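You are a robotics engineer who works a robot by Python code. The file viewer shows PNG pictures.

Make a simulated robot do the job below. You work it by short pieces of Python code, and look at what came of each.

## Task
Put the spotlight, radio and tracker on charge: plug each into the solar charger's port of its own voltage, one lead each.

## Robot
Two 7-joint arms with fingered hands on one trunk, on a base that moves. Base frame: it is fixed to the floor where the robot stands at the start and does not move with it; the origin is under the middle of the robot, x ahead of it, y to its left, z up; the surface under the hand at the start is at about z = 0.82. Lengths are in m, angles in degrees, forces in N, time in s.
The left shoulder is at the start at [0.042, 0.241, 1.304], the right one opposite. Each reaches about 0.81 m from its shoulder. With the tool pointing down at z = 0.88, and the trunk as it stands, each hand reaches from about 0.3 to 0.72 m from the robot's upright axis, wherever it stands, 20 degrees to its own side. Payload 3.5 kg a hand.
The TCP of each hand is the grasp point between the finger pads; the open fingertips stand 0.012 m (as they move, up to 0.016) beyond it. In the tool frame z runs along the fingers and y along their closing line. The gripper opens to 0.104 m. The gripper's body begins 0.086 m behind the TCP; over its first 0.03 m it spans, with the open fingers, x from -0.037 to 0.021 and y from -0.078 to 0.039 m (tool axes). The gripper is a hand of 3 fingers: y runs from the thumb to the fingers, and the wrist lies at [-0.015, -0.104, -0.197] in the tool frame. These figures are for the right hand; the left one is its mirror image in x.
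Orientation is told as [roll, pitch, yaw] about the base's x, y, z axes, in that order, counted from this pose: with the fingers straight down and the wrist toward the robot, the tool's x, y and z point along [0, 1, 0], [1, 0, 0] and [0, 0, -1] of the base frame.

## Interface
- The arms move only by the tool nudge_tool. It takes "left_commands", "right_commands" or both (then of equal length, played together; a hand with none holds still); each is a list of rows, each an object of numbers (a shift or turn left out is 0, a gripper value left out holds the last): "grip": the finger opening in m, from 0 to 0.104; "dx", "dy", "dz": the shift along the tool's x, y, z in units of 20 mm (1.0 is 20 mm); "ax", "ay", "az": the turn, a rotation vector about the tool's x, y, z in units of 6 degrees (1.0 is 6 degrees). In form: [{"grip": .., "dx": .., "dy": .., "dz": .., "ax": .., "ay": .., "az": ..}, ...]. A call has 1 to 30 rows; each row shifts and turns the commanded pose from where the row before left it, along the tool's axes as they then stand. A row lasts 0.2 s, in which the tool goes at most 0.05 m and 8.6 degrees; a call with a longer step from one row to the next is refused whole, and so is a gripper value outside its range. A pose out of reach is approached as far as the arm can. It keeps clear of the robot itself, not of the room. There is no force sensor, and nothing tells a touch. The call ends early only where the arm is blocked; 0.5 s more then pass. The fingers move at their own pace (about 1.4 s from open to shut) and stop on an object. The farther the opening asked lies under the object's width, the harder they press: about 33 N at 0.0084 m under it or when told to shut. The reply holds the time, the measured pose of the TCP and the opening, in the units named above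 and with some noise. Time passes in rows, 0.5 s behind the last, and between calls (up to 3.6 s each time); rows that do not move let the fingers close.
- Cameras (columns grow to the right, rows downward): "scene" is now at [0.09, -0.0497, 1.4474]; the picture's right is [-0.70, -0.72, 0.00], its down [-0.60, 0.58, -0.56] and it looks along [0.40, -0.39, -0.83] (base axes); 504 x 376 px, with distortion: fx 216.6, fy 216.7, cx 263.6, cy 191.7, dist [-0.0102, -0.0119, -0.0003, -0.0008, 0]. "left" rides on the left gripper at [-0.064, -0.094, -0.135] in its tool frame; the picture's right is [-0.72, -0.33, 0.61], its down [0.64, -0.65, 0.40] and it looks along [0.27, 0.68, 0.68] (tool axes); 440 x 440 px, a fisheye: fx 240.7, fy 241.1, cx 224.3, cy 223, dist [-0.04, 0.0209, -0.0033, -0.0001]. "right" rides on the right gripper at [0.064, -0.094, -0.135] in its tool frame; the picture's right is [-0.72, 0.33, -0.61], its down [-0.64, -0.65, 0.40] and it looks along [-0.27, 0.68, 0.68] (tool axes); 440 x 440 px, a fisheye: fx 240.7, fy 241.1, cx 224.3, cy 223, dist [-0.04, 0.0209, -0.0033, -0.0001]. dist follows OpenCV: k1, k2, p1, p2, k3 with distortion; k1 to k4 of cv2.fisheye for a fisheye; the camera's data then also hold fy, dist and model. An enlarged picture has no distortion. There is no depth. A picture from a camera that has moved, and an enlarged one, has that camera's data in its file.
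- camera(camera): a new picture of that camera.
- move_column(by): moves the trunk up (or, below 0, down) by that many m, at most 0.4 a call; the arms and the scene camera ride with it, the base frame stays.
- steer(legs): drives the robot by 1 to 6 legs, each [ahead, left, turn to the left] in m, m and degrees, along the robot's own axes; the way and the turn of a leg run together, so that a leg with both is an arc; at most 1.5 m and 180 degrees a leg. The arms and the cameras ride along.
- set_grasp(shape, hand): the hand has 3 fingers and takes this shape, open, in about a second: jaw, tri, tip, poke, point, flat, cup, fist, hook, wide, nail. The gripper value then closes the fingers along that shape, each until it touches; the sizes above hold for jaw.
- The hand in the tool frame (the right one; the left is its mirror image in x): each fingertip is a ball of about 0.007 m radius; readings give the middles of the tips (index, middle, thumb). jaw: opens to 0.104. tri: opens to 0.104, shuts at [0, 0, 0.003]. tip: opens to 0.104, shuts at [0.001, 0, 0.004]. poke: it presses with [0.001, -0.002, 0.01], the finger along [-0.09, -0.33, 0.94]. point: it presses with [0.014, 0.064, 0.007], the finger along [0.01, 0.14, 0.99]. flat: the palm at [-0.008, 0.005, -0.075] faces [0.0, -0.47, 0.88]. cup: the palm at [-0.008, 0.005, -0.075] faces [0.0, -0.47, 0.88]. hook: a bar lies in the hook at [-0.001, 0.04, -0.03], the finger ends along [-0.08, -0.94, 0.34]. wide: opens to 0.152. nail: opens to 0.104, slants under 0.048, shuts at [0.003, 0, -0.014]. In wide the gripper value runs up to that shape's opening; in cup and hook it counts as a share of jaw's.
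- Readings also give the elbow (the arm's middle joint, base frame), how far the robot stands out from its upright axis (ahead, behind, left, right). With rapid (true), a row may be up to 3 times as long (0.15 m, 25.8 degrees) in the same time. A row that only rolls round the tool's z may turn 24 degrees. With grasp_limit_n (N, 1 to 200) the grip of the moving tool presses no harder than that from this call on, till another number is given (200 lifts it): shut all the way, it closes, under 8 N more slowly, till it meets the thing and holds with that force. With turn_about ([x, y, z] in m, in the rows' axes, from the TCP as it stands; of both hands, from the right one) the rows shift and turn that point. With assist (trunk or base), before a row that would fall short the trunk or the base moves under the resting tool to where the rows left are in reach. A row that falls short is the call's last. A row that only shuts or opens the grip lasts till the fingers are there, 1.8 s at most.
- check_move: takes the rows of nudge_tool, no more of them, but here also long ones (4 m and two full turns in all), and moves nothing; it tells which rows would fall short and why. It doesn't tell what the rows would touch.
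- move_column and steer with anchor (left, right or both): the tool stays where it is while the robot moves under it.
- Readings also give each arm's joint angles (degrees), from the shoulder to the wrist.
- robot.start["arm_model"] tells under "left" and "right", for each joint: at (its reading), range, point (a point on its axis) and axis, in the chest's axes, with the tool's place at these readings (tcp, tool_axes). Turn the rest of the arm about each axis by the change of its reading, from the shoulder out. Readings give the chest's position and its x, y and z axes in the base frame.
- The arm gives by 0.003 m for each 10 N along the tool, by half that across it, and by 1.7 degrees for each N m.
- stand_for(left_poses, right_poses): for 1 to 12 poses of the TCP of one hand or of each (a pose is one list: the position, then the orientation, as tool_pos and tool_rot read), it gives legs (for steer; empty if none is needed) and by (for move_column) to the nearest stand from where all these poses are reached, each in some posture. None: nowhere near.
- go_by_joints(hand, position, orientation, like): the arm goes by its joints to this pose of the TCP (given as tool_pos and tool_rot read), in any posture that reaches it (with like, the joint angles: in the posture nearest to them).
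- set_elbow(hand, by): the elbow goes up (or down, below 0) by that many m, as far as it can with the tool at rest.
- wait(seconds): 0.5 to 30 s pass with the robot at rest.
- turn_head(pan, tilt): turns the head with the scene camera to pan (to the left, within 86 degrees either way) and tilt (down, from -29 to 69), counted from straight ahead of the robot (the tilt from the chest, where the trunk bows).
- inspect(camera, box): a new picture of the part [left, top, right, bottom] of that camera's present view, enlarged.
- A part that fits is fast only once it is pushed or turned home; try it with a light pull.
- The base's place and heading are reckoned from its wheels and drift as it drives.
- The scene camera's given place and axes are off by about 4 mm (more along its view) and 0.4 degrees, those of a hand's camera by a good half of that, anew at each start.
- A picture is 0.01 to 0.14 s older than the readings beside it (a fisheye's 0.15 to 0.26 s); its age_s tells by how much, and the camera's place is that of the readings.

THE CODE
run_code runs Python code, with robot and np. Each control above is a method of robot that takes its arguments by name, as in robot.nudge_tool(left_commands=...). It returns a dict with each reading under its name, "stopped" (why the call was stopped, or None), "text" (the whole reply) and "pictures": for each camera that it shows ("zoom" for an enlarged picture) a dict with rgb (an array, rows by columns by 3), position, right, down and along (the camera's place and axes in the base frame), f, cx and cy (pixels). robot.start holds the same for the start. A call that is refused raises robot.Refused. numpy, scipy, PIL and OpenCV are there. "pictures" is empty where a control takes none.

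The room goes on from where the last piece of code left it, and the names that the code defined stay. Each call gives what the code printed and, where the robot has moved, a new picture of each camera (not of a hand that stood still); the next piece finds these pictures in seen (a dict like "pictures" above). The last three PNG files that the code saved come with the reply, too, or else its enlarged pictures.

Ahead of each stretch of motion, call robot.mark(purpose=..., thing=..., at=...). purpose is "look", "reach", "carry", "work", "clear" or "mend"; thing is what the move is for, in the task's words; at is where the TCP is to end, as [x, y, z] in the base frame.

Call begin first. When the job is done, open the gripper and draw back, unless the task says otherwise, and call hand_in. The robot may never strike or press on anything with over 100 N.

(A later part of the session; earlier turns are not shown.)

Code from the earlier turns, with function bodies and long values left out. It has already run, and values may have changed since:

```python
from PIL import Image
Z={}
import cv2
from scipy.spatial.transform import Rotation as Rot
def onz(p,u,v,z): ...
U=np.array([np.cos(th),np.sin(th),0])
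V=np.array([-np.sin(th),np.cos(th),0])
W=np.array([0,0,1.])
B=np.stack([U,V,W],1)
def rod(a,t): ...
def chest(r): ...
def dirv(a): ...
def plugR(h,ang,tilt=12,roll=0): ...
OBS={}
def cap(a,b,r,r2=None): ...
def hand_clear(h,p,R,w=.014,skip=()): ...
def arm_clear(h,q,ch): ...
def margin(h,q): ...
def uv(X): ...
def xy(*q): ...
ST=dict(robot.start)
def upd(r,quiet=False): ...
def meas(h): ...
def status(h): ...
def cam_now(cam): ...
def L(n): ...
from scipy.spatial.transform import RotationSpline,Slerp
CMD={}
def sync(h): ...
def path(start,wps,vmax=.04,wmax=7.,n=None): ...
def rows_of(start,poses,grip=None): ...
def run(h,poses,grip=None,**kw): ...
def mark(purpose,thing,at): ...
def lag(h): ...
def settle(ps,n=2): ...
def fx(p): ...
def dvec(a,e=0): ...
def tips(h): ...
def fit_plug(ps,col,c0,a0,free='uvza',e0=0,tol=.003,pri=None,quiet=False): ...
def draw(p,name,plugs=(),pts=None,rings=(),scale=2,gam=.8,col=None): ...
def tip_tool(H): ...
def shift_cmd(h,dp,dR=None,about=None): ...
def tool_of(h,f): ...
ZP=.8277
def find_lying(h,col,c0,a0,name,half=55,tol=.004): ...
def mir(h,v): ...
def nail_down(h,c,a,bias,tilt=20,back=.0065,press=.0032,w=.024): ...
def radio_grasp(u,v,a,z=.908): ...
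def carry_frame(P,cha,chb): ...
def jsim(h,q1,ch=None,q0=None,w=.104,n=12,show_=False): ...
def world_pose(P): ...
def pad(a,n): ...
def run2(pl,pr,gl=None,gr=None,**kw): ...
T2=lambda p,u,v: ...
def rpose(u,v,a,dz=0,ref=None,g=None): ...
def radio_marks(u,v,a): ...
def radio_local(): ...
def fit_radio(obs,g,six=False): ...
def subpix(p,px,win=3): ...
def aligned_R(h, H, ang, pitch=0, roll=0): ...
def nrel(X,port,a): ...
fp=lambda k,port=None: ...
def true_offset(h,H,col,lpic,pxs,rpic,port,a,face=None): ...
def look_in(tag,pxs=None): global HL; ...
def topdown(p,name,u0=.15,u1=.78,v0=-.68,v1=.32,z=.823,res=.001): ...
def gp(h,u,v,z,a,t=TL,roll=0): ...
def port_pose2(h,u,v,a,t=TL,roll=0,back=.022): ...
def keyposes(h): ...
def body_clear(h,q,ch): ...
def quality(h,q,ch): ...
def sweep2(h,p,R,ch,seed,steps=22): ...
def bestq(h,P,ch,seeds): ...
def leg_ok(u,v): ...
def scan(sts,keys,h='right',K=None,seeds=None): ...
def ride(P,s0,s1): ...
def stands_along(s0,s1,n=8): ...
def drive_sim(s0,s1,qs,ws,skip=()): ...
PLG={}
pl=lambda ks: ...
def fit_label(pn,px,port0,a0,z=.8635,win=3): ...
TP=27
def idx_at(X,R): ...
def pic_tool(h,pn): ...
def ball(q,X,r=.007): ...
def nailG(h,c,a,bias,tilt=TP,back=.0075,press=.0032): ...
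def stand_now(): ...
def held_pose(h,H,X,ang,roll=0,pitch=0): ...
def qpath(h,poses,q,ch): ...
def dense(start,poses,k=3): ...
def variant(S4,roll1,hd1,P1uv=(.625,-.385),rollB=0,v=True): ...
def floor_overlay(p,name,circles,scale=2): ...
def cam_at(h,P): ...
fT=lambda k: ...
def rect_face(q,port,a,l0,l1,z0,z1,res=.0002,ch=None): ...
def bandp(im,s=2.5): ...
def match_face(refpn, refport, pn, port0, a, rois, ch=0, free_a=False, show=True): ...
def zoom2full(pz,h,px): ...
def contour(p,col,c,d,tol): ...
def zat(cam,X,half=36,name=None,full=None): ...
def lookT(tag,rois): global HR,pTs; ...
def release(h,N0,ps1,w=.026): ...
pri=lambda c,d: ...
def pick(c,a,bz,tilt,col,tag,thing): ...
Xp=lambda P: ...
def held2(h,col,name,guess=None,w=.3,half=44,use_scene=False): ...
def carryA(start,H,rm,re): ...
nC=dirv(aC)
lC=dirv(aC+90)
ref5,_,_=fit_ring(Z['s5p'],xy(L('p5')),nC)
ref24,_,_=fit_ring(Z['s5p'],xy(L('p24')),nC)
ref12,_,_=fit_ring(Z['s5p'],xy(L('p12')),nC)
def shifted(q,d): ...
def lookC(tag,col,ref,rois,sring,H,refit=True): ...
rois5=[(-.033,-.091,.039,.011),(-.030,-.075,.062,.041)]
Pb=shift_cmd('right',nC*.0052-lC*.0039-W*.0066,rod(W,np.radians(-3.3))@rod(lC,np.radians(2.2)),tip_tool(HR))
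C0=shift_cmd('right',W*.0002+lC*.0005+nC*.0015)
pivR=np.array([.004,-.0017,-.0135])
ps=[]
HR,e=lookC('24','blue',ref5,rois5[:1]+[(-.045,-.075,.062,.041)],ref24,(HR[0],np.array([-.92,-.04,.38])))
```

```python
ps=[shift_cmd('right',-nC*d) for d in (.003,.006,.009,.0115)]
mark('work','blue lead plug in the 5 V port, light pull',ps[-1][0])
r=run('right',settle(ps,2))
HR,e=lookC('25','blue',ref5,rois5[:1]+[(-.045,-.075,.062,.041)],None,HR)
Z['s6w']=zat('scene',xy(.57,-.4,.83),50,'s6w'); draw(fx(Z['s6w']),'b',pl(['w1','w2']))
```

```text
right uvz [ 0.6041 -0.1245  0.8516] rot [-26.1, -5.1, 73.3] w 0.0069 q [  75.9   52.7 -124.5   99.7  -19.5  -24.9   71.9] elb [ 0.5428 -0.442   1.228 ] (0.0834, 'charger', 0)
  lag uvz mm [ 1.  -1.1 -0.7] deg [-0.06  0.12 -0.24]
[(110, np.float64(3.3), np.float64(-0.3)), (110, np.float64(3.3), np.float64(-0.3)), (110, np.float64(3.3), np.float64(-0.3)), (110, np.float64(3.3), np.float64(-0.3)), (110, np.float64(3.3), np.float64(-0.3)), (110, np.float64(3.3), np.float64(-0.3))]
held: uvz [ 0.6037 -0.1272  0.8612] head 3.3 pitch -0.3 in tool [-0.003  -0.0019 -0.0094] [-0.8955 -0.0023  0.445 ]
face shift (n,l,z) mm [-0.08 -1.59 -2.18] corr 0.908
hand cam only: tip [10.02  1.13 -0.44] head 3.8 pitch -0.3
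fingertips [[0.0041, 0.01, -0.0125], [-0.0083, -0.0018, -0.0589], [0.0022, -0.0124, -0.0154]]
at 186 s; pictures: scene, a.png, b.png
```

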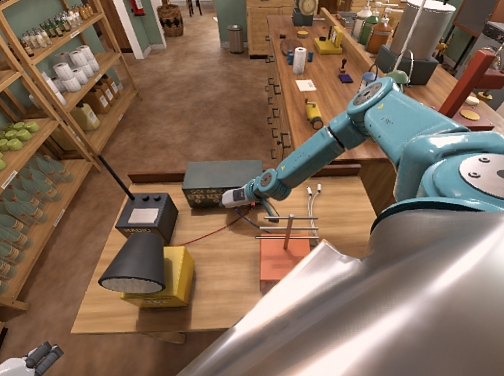

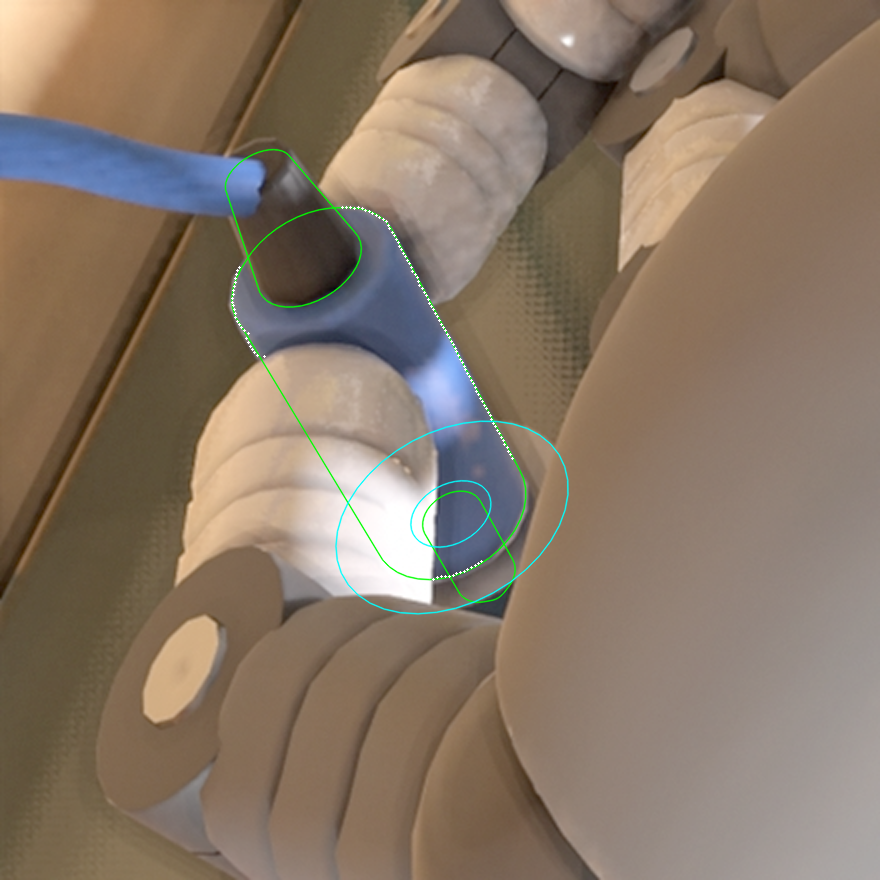

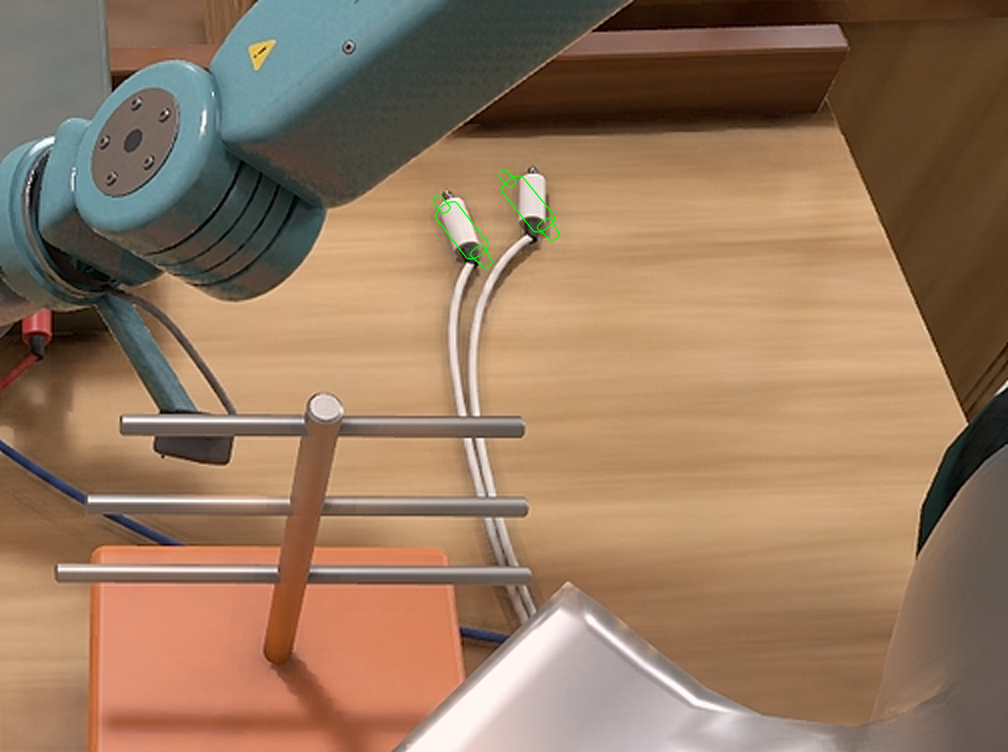

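```python
q=fx(Z['s6w']); on=lambda u,v,z=ZP:onz(q,(u+.5)/2-.5,(v+.5)/2-.5,z)
Z['s6w2']=zat('scene',on(495,215),24,'s6w2')
for k,(cpx,tpx,npx) in dict(w1=((459,222),(472,260),(446,193)),w2=((533,197),(534,238),(533,168))).items():
    d=on(*npx)-on(*tpx); a0=np.degrees(np.arctan2(d@V,d@U)); c,a,_=fit_plug([fx(Z['s6w2'])],'white',on(*cpx),a0,'uva',tol=.003); PLG[k]=(uv(c),a)
draw(fx(Z['s6w2']),'a',pl(['w1','w2']),col='white')
c1,a1=xy(PLG['w1'][0]),PLG['w1'][1]; c2,a2=xy(PLG['w2'][0]),PLG['w2'][1]
for s in (-.0235,-.0145,0,.0145): print('w2 pt rel w1',nrel(c2+dirv(a2)*s,c1,a1).round(1))
print([uv(on(*p_,.823)).round(3) for p_ in ((500,265),(478,320),(474,400),(455,310),(530,620))])
```

```text
plug {'u': 0.6689, 'v': -0.3971, 'z': 0.8277, 'a': 5.9622, 'e': 0.0, 'r': 0.0063, 'l': 0.0289} n [124] mad mm 0.11
plug {'u': 0.6828, 'v': -0.437, 'z': 0.8277, 'a': -12.7183, 'e': 0.0, 'r': 0.0063, 'l': 0.0289} n [118] mad mm 0.01
w2 pt rel w1 [-12.5 -33.5   0. ]
w2 pt rel w1 [ -4.  -36.4   0. ]
w2 pt rel w1 [  9.7 -41.1   0. ]
w2 pt rel w1 [ 23.5 -45.7   0. ]
[array([ 0.648, -0.414,  0.823]), array([ 0.616, -0.397,  0.823]), array([ 0.571, -0.387,  0.823]), array([ 0.622, -0.387,  0.823]), array([ 0.462, -0.39 ,  0.823])]
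at 186 s; pictures: a.png
```

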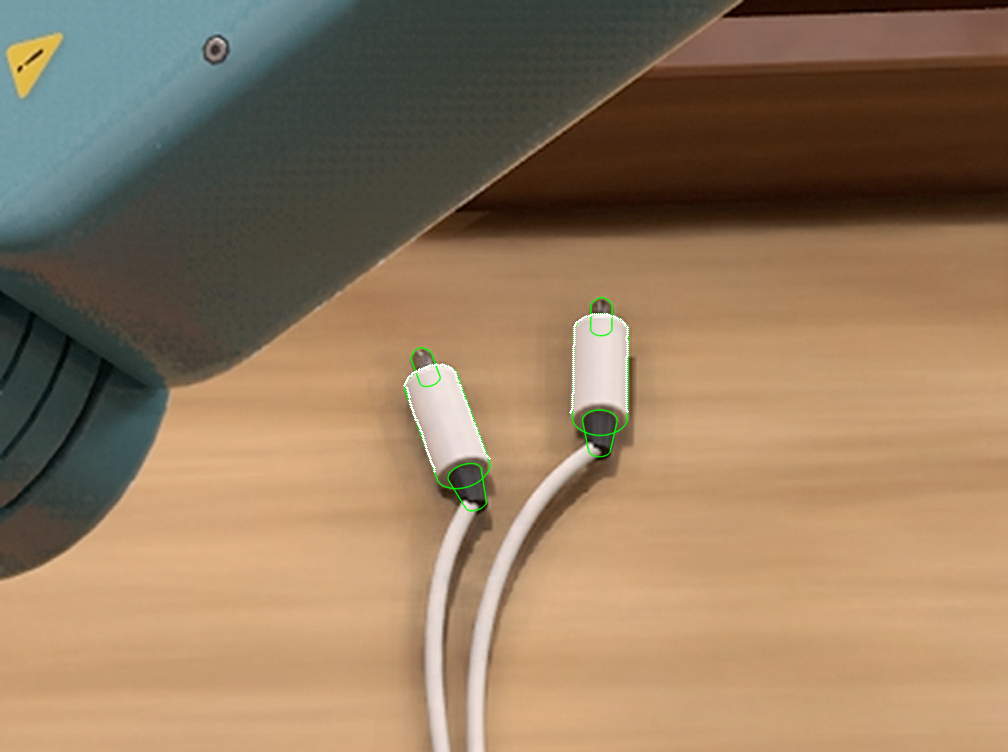

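```python
OBS['pl5']=cap((.617,-.125,.8638),(.579,-.125,.8638),.0065); OBS['cab5']=cap((.579,-.125,.8638),(.53,-.19,.835),.003)
N0=shift_cmd('right',nC*.002)
Rw=plugR('right',12,TP); Xg=xy(.6745,-.4165,.8295); D0=idx_at(Xg,Rw); dD=dirv(-88); D1=(D0[0]+dD*.032,Rw)
def retreatA(rm):
    ps1=path(N0,[(N0[0]+W*.035-nC*.005,plugR('right',5,22,6)),(xy(.59,-.20,.915),plugR('right',12,20,rm)),(xy(.615,-.33,.91),plugR('right',16,24,rm*.6)),(D0[0]+W*.045,Rw)],vmax=.035)
    return [(N0[0]+W*.007-nC*.001,N0[1]),(N0[0]+W*.02-nC*.003,N0[1])]+[p_ for i,p_ in enumerate(ps1) if i>3 or p_[0][2]>N0[0][2]+.028]
for rm in (4,8,12,16):
    ps1=retreatA(rm); full=ps1+[(D0[0]+W*.02,Rw),D0,D1]; dd=dense(N0,full); Q=qpath('right',dd,np.array(ST['right_joint angles']),chest(ST))
    print(rm,len(ps1),Q[-4].round(0),Q[-1].round(0),'step',np.abs(np.diff(Q,axis=0)).max().round(0),'m',min(margin('right',q_).min() for q_ in Q).round(0),min(arm_clear('right',q_,chest(ST)) for q_ in Q),min(hand_clear('right',*p_,.024,('table','pl5','cab5')) for p_ in dd[:-12]),min(hand_clear('right',*p_,.078,('table',)) for p_ in dd[-18:]))
qD=Q[-1]; c1=xy(PLG['w1'][0]); G=nailG('right',c1,7,W*0,tilt=TP); Hh=(G[0]+W*.024,G[1])
qG=qpath('right',dense(D1,[Hh,G],6),qD,chest(ST))[-1]; print('grasp',qG.round(0))
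HRg=(np.array([-.0035,-.0023,-.0100]),np.array([-.94,-.04,.335])); p12=xy(L('p12'))
def carryC(start,H,rm,re):
    return path(start,[held_pose('right',H,xy(.64,-.33,.885),16,rm*.5),held_pose('right',H,xy(.603,-.24,.90),18,rm),held_pose('right',H,xy(.602,-.10,.905),10,rm),held_pose('right',H,p12-U*.014-V*.012+W*.02,2,re),held_pose('right',H,p12-U*.008+W*.002,0,re)],vmax=.03)
for rm,re in ((8,8),(12,10),(16,12),(20,12)):
    ps=carryC(Hh,HRg,rm,re); dd=dense(G,[Hh]+ps); Q=qpath('right',dd,qG,chest(ST))
    print(rm,re,len(ps),Q[-1].round(0),'step',np.abs(np.diff(Q,axis=0)).max().round(0),'m',min(margin('right',q_).min() for q_ in Q).round(0),min(arm_clear('right',q_,chest(ST)) for q_ in Q),min(hand_clear('right',*p_,.007,('table',)) for p_ in dd),min(hand_clear('right',*p_,.007,('table','charger')) for p_ in dd))
```

```text
4 15 [ -21.   58.    9.   68.  119.  -50. -129.] [ -21.   58.   12.   62.  121.  -55. -134.] step 135.0 m 0.0 (0.0848, 'charger', 0) (0.0042, 'pl9', 9) (0.0421, 'rail', 8)
8 15 [  60.   81. -123.   68.   27.   39.    3.] [  56.   80. -123.   62.   28.   45.    2.] step 4.0 m 11.0 (0.0848, 'charger', 0) (0.0042, 'pl9', 9) (0.0421, 'rail', 8)
12 15 [  46.   82. -104.   68.   20.   38.    7.] [  43.   81. -105.   62.   22.   44.    5.] step 4.0 m 21.0 (0.0848, 'charger', 0) (0.0042, 'pl9', 9) (0.0421, 'rail', 8)
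16 15 [ 15.  81. -68.  68.   7.  37.  14.] [ 13.  81. -68.  62.  10.  43.  12.] step 9.0 m 22.0 (0.0848, 'charger', 0) (0.0042, 'pl9', 9) (0.0421, 'rail', 8)
grasp [ 17.  78. -66.  78.   9.  20.  15.]
8 8 17 [  26.   24.  -37.   85. -146.   41.  151.] step 23.0 m 11.0 (-0.014, 'yagi', 14) (0.0198, 'charger', 6) (0.0205, 'radio', 2)
12 10 17 [  78.   33. -124.   85.  -12.  -21.   81.] step 5.0 m 19.0 (0.0804, 'charger', 0) (0.0197, 'charger', 6) (0.0218, 'radio', 2)
16 12 17 [  71.   37. -114.   85.   -9.  -20.   71.] step 3.0 m 32.0 (0.0767, 'charger', 0) (0.0197, 'charger', 6) (0.0231, 'radio', 2)
20 12 17 [  65.   38. -104.   85.    0.  -19.   55.] step 3.0 m 42.0 (0.0762, 'yagi', 15) (0.0197, 'charger', 6) (0.0219, 'pl9', 9)
at 186 s; pictures: none, as the robot has not moved
```

```python
ps1=retreatA(12); ps1=settle(ps1,2); print([uv(p_[0]).round(3).tolist() for p_ in ps1])
gr=[None,.022,.022]+[.022 if uv(p_[0])[1]>-.27 else .078 for p_ in ps1]
rows=rows_of(CMD['right'],[N0,N0,N0]+ps1,gr)
mark('clear','blue lead plug in the 5 V port',ps1[7][0])
k=3+8
# one motion, with the mark for the next reach set at its start
r=upd(robot.nudge_tool(right_commands=rows)); CMD['right']=ps1[-1]
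if r['stopped']: sync('right')
status('right'); lag('right'); print(ST['right_fingertips'])
Z['s5in']=zat('scene',ref5-V*.03,26,'s5in'); draw(fx(Z['s5in']),'b',gam=.65)
Z['r7w']=zat('right',xy(.676,-.417,ZP),62,'r7w'); 
for k in ('w1','w2'):
    c,a,_=fit_plug([fx(Z['r7w'])],'white',xy(PLG[k][0]),PLG[k][1],'uva',tol=.003); fit_plug([fx(Z['r7w'])],'white',c,a,'uvza',tol=.001)
draw(fx(Z['r7w']),'a',pl(['w1','w2']),pts=tips('right'))
print((tool_of('right',cam_now('right'))[0]-CMD['right'][0])@B*1000)
```

```text
[[0.604, -0.123, 0.859], [0.602, -0.123, 0.872], [0.598, -0.126, 0.894], [0.593, -0.154, 0.907], [0.59, -0.186, 0.914], [0.591, -0.218, 0.915], [0.595, -0.25, 0.914], [0.602, -0.281, 0.913], [0.61, -0.312, 0.911], [0.619, -0.343, 0.909], [0.63, -0.372, 0.904], [0.644, -0.401, 0.898], [0.66, -0.428, 0.89], [0.677, -0.453, 0.881], [0.683, -0.462, 0.878], [0.683, -0.462, 0.878], [0.683, -0.462, 0.878]]
right uvz [ 0.682  -0.4619  0.8779] rot [-27.0, -0.2, 82.3] w 0.0783 q [ 41.9  89.4 -94.1  77.    8.9  35.3  15.8] elb [ 0.4581 -0.6027  1.2764] (0.1851, 'yagi', 20)
  lag uvz mm [-0.7 -0.1 -0.4] deg [0.2  0.04 0.45]
[[0.0001, 0.0456, 0.0043], [-0.0091, -0.0041, -0.0474], [-0.0007, -0.046, 0.0031]]
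plug {'u': 0.6689, 'v': -0.3982, 'z': 0.8277, 'a': 5.9174, 'e': 0.0, 'r': 0.0063, 'l': 0.0289} n [202] mad mm 0.07
plug {'u': 0.668, 'v': -0.3998, 'z': 0.8289, 'a': 5.8834, 'e': 0.0, 'r': 0.0063, 'l': 0.0289} n [201] mad mm 0.01
plug {'u': 0.6825, 'v': -0.4379, 'z': 0.8277, 'a': -12.3544, 'e': 0.0, 'r': 0.0063, 'l': 0.0289} n [227] mad mm 0.07
plug {'u': 0.6825, 'v': -0.438, 'z': 0.8278, 'a': -12.3629, 'e': 0.0, 'r': 0.0063, 'l': 0.0289} n [228] mad mm 0.07
[-0.0654  0.4226  0.511 ]
at 191 s; pictures: scene, right, b.png, a.png
```

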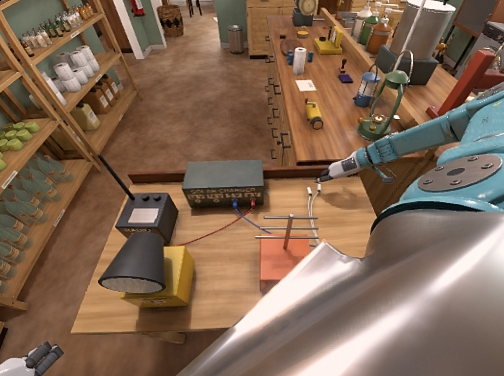

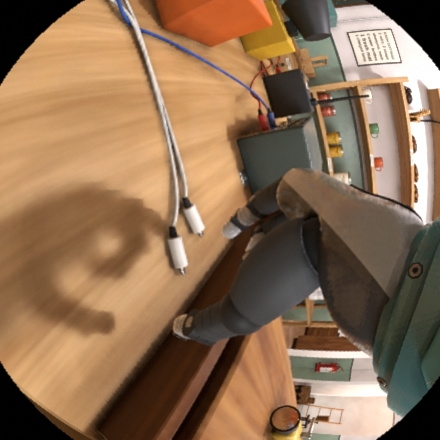

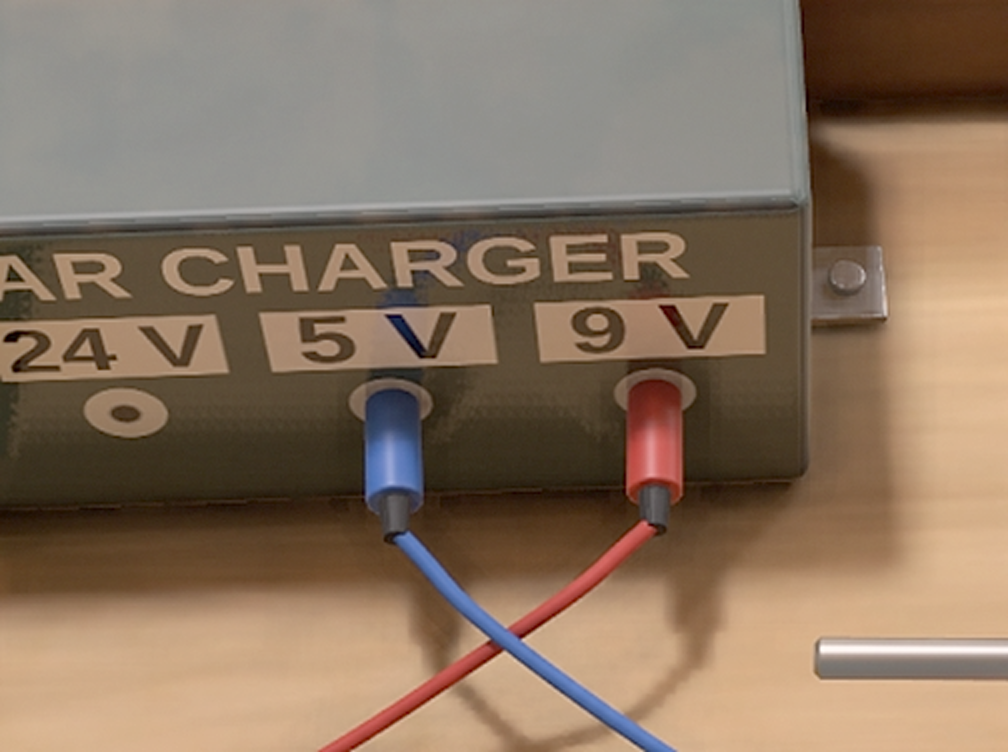

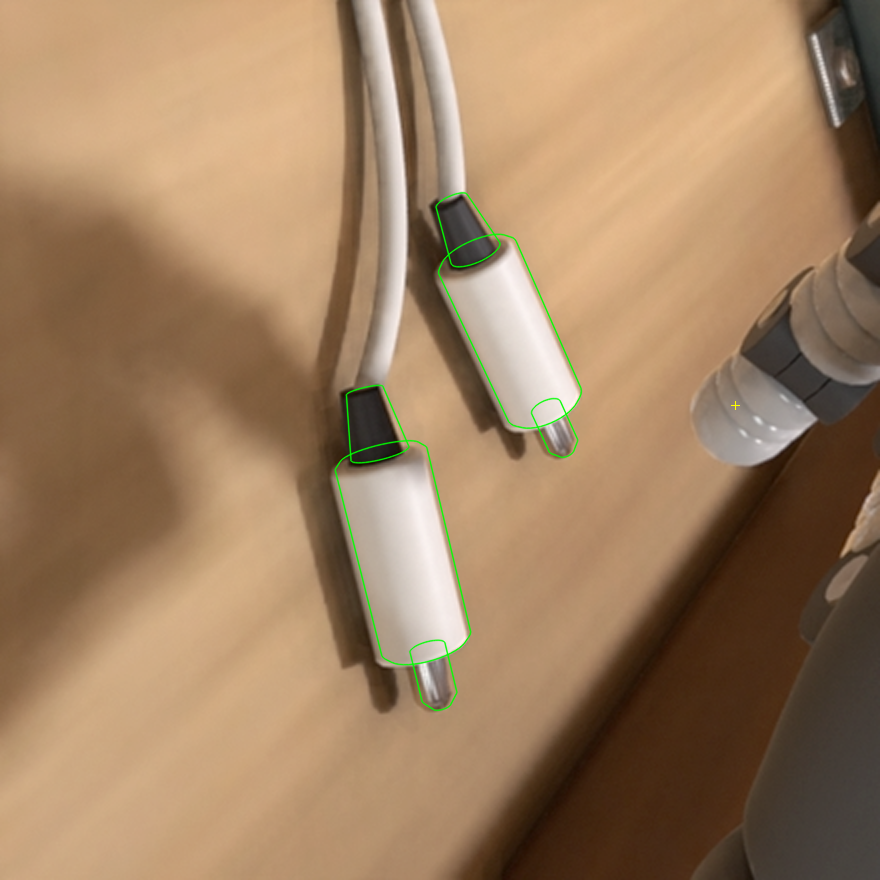

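```python
Xg=xy(.6745,-.4175,.8290); D0=idx_at(Xg,Rw)
ps=[(D0[0]+W*z,Rw) for z in (.036,.022,.010,.003,0)]
mark('reach','white lead plug',D0[0])
r=run('right',ps); print(uv(tips('right')).round(4))
assert not r['stopped'] and abs((meas('right')[0]-CMD['right'][0])[2])<.003
ps=[(D0[0]+dD*d,Rw) for d in (.003,.009,.016,.023,.029,.032)]
mark('work','white lead plug, drawn clear of its twin',ps[-1][0])
r=run('right',settle(ps,2))
c2,a2,bs=find_lying('right','white',xy(.6825,-.464,ZP),-8,'26')
Z['s26']=zat('scene',xy(.67,-.43,ZP),26,'s26'); draw(fx(Z['s26']),'b',pl(['w1'])+[(c2,dvec(a2))],pts=tips('right'))
```

```text
right uvz [ 0.6812 -0.4628  0.8322] rot [-27.0, -0.2, 82.2] w 0.0784 q [ 37.3  81.6 -94.8  67.6  16.9  37.8   8.3] elb [ 0.4685 -0.5843  1.2449] (0.1516, 'rail', 0)
  lag uvz mm [-1.6 -0.1 -0.6] deg [0.2  0.04 0.35]
[[ 0.6732 -0.4179  0.8285]
 [ 0.669  -0.4699  0.8786]
 [ 0.693  -0.5073  0.8296]]
right uvz [ 0.6831 -0.4946  0.8331] rot [-27.0, -0.2, 82.2] w 0.0784 q [ 34.6  81.6 -95.1  62.   18.8  44.    6.8] elb [ 0.4664 -0.5902  1.2436] (0.1526, 'rail', 0)
  lag uvz mm [-0.7  0.1  0.3] deg [0.2  0.04 0.35]
lying: inliers 74 [ 0.6772 -0.4664  0.8277] head -18.4 | by size [ 0.6869 -0.4531  0.8191] -18.5 | pic-cmd mm [-1.9 -0.3  2.1]
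at 194 s; pictures: scene, right, a.png, b.png
```

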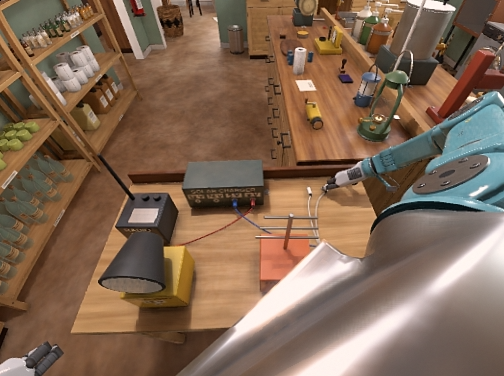

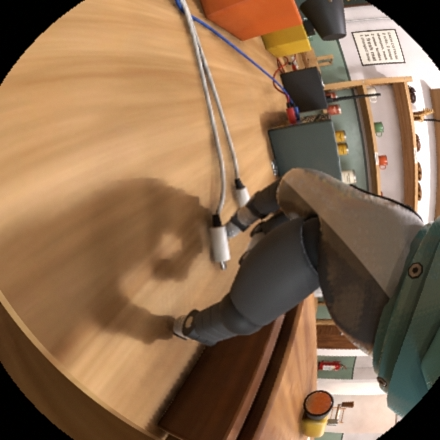

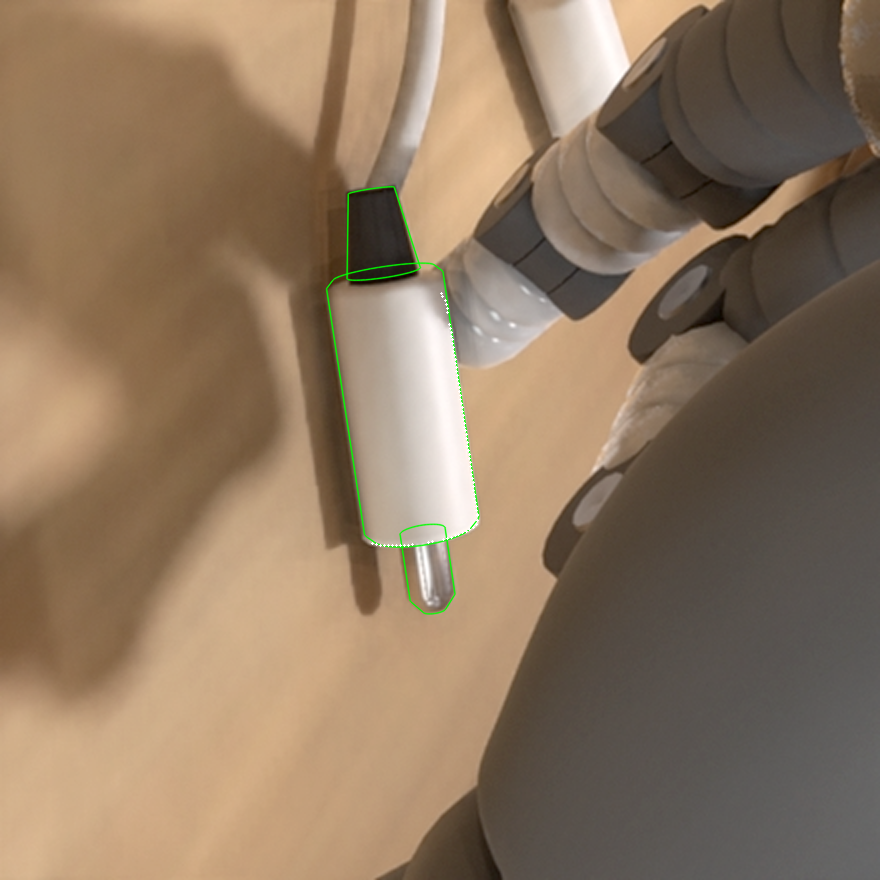

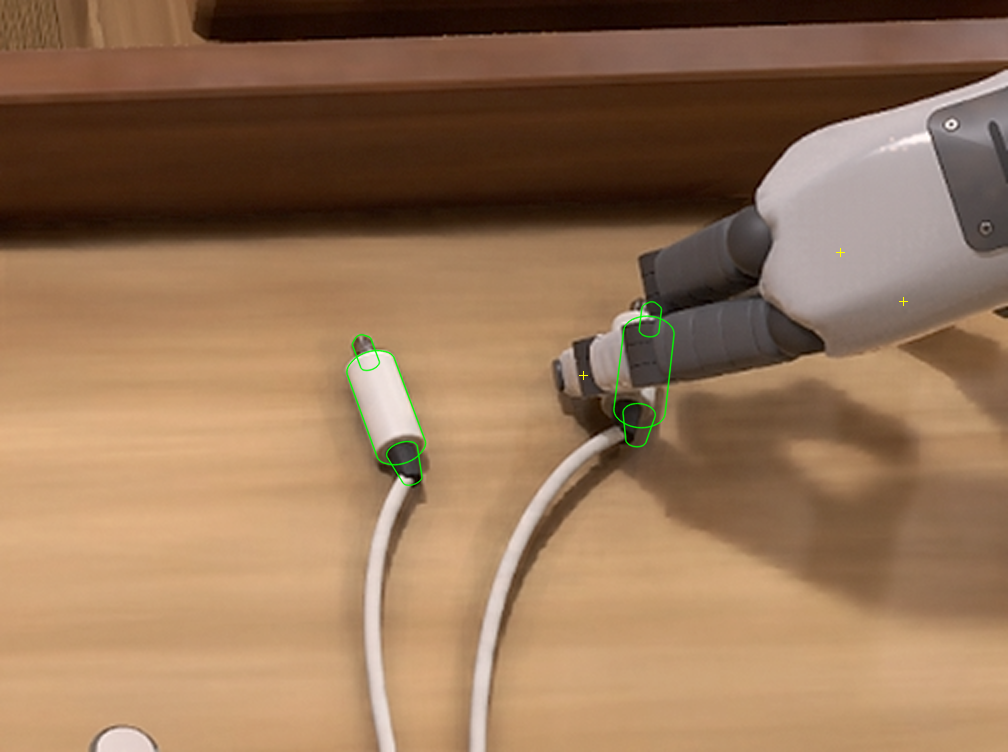

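```python
PLG['w2']=(np.array([.679,-.4635,ZP]),-18.5)
c1=xy(.669,-.3985,ZP); G=nailG('right',c1,6.5,W*0,tilt=TP); Hh=(G[0]+W*.023,G[1])
c0=CMD['right']; sl=Slerp([0,1],Rot.from_matrix([c0[1],Hh[1]]))
ps=[(c0[0]+(Hh[0]-c0[0])*f+W*z,sl(f).as_matrix()) for f,z in ((.04,.006),(.18,.012),(.42,.013),(.68,.010),(.9,.005),(1,0))]
mark('reach','white lead plug',G[0])
r=run('right',settle(ps,2),grip=[.078,.062,.046,.03,.024,.024,.024,.024])
print(ST['right_fingertips'])
c3,a3,bs=find_lying('right','white',c1,6,'27')
Z['s27']=zat('scene',xy(.67,-.43,ZP),26,'s27'); draw(fx(Z['s27']),'b',pl(['w2'])+[(c3,dvec(a3))],pts=tips('right'))
```

```text
right uvz [ 0.67   -0.3973  0.8361] rot [-27.0, 0.1, 76.2] w 0.024 q [ 37.2  82.7 -89.7  83.9  22.1  18.6   6.5] elb [ 0.4702 -0.5887  1.2533] (0.1589, 'table', 0)
  lag uvz mm [-0.6  0.5  0.8] deg [-0.1  -0.01 -0.15]
[[0.0024, 0.0197, -0.0139], [-0.0091, -0.0041, -0.0474], [0.0021, -0.0204, -0.0147]]
lying: inliers 86 [ 0.675  -0.3989  0.8277] head 5.9 | by size [ 0.6744 -0.3996  0.8284] 5.6 | pic-cmd mm [-0.9 -0.1  0.3]
at 196 s; pictures: scene, right, a.png, b.png
```

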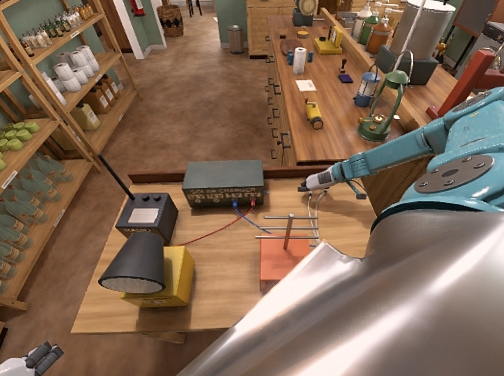

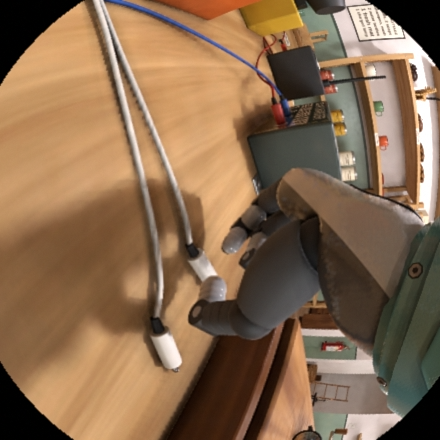

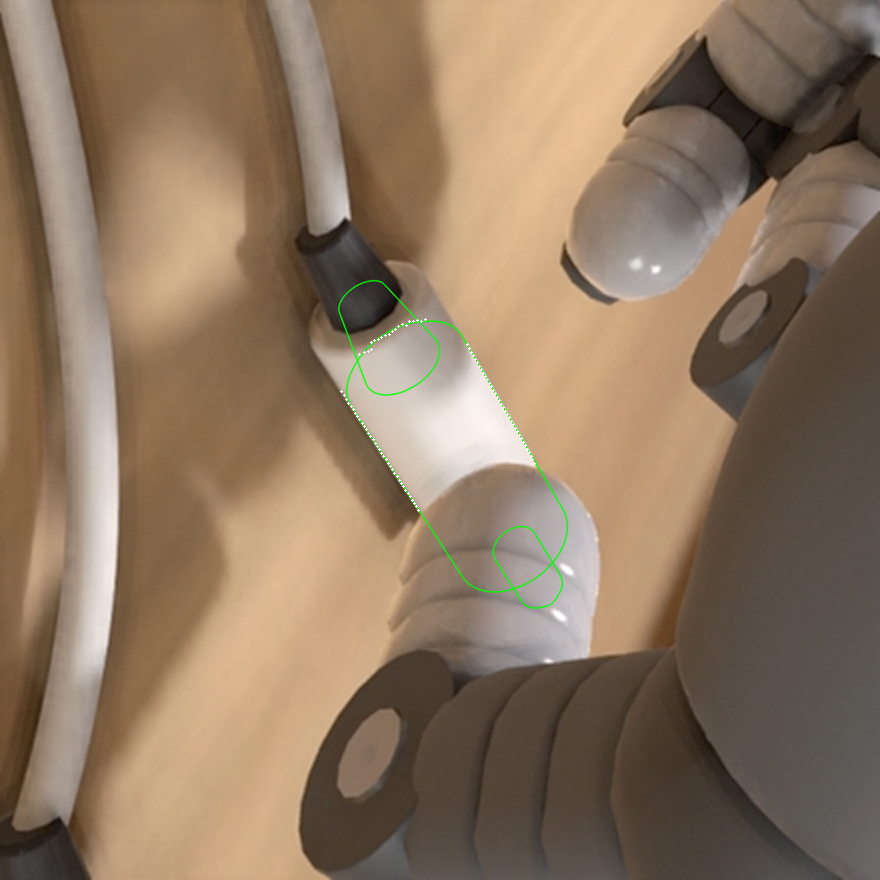

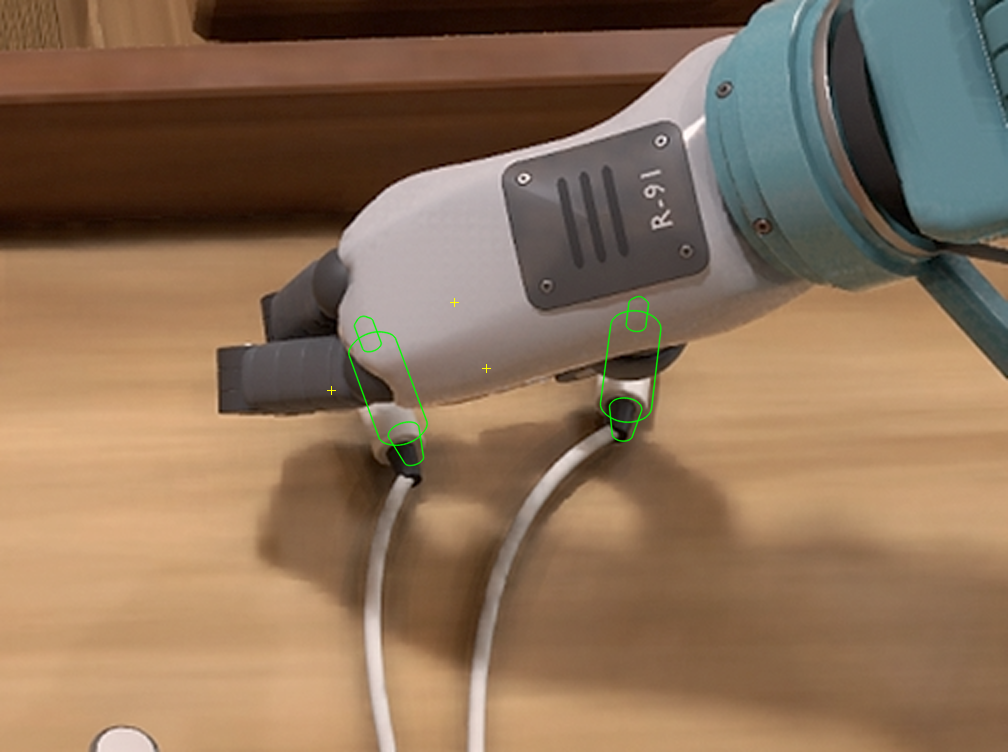

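```python
def pick2(c,a,bz,tilt,thing,back=.007,press=.0026):
    G=nailG('right',c,a,W*bz,tilt=tilt,back=back,press=press)
    ps=[(G[0]+W*z,G[1]) for z in (.016,.009,.004,.001,0)]
    mark('reach',thing,G[0])
    r=run('right',ps); print(ST['right_fingertips'])
    r=upd(robot.nudge_tool(right_commands=[dict(grip=0)],grasp_limit_n=6)); print(ST['right_gripper_width'],ST['right_fingertips'])
    r=upd(robot.nudge_tool(right_commands=[dict(grip=0),dict(grip=0)],grasp_limit_n=20)); print(ST['right_gripper_width'],ST['right_fingertips']); lag('right')
pick2(xy(.6695,-.3993,ZP),6.5,.0003,TP,'white lead plug')
f=cam_now('right'); p,R=tool_of('right',f); Z['r28p']=zat('right',p+R@np.array([-.006,-.0015,-.009]),44,'r28p',f); draw(fx(Z['r28p']),'a',gam=.9)
```

```text
right uvz [ 0.6715 -0.3973  0.8158] rot [-27.2, 0.0, 76.3] w 0.0248 q [ 38.8  78.8 -93.9  78.8  28.5  20.9   0.6] elb [ 0.4763 -0.579   1.2335] (0.1371, 'table', 0)
  lag uvz mm [-0.1  1.3  3.2] deg [ 0.02 -0.2  -0.05]
[[0.0016, 0.0195, -0.0156], [-0.0091, -0.0041, -0.0474], [0.0021, -0.0204, -0.0147]]
0.0182 [[0.0035, 0.0152, -0.0134], [-0.0091, -0.0041, -0.0474], [0.0023, -0.015, -0.0148]]
0.011 [[0.003, 0.0117, -0.0147], [-0.0085, -0.0044, -0.0514], [0.0014, -0.0125, -0.0158]]
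  lag uvz mm [0.8 2.1 2. ] deg [ 0.11 -0.09 -0.05]
at 199 s; pictures: scene, right, a.png
```

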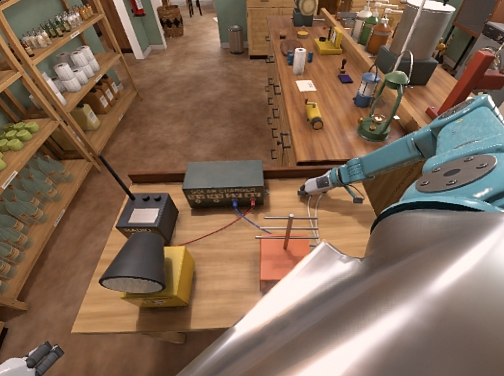

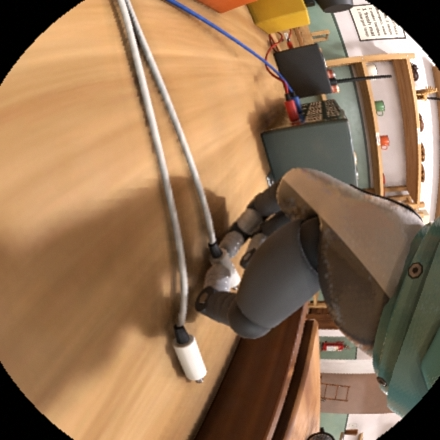

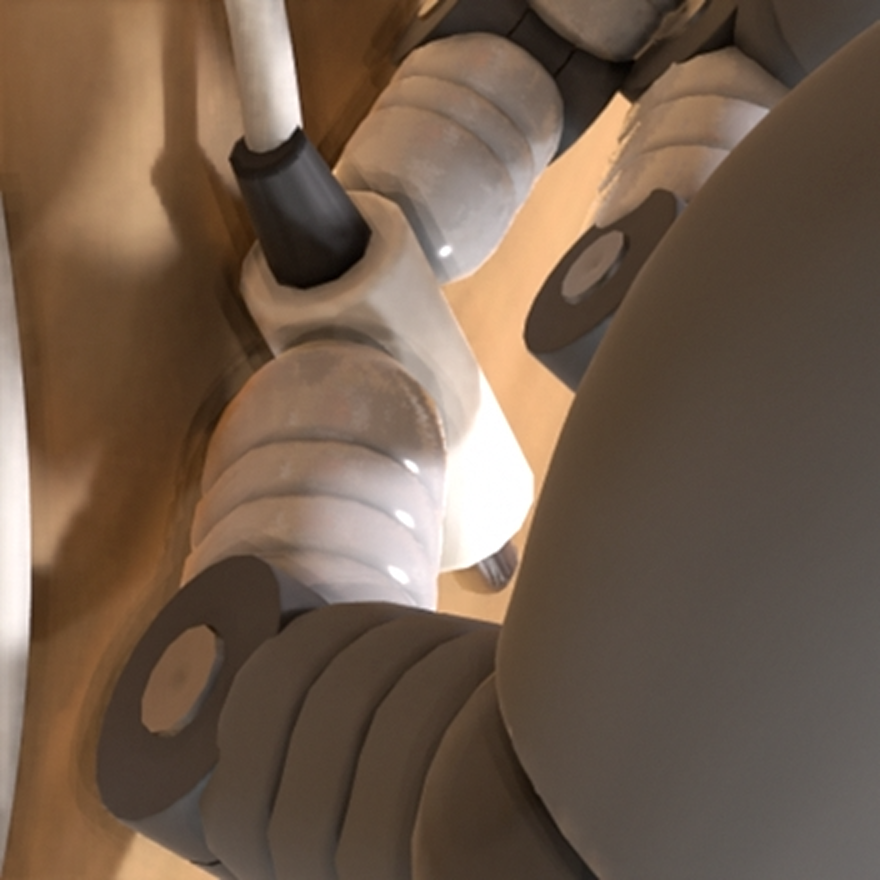

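```python
import inspect as _i
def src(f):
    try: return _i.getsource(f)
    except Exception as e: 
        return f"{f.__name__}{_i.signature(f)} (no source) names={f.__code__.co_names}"
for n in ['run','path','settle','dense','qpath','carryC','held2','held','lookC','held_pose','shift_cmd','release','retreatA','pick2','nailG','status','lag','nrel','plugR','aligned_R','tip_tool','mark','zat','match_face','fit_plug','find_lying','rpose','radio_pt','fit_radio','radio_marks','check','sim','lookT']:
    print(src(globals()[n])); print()
print(HR, CMD['right'])
```

```text
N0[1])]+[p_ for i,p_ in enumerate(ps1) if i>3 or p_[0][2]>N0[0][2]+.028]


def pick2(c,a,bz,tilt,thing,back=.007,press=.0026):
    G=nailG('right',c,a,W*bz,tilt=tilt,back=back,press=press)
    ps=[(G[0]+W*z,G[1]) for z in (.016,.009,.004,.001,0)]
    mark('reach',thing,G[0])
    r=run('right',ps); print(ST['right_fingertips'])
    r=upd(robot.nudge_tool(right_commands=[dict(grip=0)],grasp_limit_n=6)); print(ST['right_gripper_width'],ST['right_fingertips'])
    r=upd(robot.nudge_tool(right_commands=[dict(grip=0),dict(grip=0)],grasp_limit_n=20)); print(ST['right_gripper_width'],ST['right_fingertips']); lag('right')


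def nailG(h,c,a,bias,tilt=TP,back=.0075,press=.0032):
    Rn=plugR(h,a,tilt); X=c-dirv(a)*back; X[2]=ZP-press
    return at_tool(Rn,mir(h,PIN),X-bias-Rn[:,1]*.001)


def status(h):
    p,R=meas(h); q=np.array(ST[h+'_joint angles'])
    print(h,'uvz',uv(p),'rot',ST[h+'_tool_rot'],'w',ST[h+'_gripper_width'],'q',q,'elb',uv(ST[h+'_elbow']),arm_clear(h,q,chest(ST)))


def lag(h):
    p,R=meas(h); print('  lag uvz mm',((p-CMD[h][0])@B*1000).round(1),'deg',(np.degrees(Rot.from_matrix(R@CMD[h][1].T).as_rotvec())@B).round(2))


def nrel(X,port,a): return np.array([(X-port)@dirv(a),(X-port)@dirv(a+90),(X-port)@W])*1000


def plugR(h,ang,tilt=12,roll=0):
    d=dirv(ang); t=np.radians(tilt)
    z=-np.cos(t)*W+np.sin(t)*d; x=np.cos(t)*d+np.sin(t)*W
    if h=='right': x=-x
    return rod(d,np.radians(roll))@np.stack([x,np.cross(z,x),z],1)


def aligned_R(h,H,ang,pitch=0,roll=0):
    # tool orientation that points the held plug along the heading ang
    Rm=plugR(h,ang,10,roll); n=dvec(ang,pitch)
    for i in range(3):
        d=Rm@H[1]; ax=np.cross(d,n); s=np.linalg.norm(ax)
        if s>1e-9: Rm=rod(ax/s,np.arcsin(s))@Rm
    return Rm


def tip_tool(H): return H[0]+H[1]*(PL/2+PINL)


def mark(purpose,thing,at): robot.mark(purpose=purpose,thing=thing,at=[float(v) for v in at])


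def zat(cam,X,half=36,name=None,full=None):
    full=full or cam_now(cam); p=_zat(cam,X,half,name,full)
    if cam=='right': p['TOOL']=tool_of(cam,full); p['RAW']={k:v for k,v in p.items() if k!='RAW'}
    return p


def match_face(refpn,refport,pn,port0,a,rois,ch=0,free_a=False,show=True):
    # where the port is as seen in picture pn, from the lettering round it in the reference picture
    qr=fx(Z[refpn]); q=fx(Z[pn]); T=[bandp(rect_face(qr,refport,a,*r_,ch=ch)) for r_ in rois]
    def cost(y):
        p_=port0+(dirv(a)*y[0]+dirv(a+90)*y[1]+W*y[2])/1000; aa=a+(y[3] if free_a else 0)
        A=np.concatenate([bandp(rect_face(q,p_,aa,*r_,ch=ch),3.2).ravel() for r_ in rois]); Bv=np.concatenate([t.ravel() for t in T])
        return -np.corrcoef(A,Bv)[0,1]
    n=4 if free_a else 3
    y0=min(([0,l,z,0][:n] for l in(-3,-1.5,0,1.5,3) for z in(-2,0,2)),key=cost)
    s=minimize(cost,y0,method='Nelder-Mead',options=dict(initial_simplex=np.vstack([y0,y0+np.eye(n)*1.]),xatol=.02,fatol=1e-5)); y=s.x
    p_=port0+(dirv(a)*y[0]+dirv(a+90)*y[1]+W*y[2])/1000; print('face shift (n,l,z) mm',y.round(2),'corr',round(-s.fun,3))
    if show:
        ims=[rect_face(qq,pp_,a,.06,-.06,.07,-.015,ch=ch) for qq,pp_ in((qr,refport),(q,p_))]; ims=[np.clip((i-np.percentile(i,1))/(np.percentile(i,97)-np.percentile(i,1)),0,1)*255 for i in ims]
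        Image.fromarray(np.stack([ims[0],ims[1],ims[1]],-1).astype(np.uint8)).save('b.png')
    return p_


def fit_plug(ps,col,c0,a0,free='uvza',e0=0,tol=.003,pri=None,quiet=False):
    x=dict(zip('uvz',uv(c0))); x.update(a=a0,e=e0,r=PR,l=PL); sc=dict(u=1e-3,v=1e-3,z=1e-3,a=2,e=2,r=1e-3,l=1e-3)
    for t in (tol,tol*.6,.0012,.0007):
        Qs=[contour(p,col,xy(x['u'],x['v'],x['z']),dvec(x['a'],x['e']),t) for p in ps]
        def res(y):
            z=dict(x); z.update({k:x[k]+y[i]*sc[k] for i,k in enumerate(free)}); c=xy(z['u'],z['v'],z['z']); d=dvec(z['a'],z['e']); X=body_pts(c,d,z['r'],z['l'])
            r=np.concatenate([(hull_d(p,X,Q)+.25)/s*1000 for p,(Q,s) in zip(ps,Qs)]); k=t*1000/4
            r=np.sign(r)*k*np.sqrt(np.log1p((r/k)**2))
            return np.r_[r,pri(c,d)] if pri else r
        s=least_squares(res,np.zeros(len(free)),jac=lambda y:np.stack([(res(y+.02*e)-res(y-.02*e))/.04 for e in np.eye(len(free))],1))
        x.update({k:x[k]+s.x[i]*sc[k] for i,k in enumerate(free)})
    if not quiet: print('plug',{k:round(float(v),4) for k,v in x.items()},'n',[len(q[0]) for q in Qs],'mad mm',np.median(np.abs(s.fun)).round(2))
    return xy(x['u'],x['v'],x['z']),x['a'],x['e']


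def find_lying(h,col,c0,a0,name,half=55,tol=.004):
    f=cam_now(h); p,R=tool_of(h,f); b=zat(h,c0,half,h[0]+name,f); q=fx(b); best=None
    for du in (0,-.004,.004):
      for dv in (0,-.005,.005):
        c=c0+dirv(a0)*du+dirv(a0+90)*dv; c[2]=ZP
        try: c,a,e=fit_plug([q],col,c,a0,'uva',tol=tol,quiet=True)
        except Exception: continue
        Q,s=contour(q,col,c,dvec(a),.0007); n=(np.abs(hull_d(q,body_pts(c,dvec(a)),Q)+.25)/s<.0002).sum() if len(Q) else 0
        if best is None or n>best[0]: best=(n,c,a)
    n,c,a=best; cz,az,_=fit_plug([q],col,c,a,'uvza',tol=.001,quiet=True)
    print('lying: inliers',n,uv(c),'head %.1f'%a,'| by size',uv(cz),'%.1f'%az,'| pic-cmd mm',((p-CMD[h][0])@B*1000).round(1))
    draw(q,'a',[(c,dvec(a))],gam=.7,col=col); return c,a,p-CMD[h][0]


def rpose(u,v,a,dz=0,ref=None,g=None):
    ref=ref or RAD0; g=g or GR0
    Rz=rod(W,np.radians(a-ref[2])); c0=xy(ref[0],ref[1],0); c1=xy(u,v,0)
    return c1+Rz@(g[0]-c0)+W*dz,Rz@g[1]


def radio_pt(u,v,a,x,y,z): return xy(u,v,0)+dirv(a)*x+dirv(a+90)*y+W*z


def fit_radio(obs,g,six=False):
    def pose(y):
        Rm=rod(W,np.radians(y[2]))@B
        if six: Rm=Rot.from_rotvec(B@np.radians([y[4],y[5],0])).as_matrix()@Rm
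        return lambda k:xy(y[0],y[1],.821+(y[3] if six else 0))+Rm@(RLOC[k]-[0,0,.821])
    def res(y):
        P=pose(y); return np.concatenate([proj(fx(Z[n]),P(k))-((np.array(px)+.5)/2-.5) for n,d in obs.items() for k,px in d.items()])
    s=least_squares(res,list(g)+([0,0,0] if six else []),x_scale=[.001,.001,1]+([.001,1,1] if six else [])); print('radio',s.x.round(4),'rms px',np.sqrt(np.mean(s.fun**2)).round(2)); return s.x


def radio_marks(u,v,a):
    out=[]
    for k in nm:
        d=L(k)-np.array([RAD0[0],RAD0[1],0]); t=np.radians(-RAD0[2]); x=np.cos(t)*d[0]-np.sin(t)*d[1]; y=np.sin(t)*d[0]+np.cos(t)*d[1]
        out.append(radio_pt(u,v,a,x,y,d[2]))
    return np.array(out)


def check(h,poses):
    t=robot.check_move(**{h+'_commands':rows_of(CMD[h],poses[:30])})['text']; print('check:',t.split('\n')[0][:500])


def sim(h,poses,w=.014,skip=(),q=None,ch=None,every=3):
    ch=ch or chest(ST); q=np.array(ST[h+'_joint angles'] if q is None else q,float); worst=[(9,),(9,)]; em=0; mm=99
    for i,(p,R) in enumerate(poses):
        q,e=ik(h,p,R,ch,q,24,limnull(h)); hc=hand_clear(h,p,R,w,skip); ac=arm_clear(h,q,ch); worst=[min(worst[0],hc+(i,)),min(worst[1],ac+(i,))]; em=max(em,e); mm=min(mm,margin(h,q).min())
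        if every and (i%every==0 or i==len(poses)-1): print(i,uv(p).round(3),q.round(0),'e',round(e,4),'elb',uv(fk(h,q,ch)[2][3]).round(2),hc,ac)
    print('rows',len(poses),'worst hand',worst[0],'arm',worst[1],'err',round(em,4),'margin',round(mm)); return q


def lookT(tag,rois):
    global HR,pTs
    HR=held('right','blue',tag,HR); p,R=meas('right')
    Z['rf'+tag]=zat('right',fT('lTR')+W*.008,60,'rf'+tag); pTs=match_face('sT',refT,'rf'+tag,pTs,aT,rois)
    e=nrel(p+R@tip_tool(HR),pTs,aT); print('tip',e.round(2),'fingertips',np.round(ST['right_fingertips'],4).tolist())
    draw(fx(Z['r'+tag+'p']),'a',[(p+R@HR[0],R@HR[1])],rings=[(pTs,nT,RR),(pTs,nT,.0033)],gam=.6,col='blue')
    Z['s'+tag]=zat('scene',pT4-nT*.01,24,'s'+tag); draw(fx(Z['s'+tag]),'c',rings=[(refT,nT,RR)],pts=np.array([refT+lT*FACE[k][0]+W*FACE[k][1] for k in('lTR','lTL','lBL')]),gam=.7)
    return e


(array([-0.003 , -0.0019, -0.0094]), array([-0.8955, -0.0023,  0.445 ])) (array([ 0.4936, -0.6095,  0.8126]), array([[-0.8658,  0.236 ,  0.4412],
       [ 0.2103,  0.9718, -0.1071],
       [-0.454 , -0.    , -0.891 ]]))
at 199 s; pictures: none, as the robot has not moved
```

```python
f=cam_now('scene'); Image.fromarray(cv2.resize(f['rgb'],None,fx=2.5,fy=2.5,interpolation=cv2.INTER_CUBIC)).save('a.png')
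z=robot.inspect(camera='scene',box=[150,90,400,290])['pictures']['zoom']; Image.fromarray(cv2.resize(z['rgb'],None,fx=2,fy=2,interpolation=cv2.INTER_CUBIC)).save('b.png')
f=cam_now('right'); Image.fromarray(cv2.resize(f['rgb'],None,fx=2,fy=2,interpolation=cv2.INTER_CUBIC)).save('c.png')
print(uv(p12),uv(ref12),stand_now())
```

```text
[ 0.6182 -0.0014  0.8634] [ 0.6182 -0.0014  0.8633] (np.float64(0.07328588979640213), np.float64(-0.21880955471060295), np.float64(38.55041623851571))
at 199 s; pictures: a.png, b.png, c.png
```

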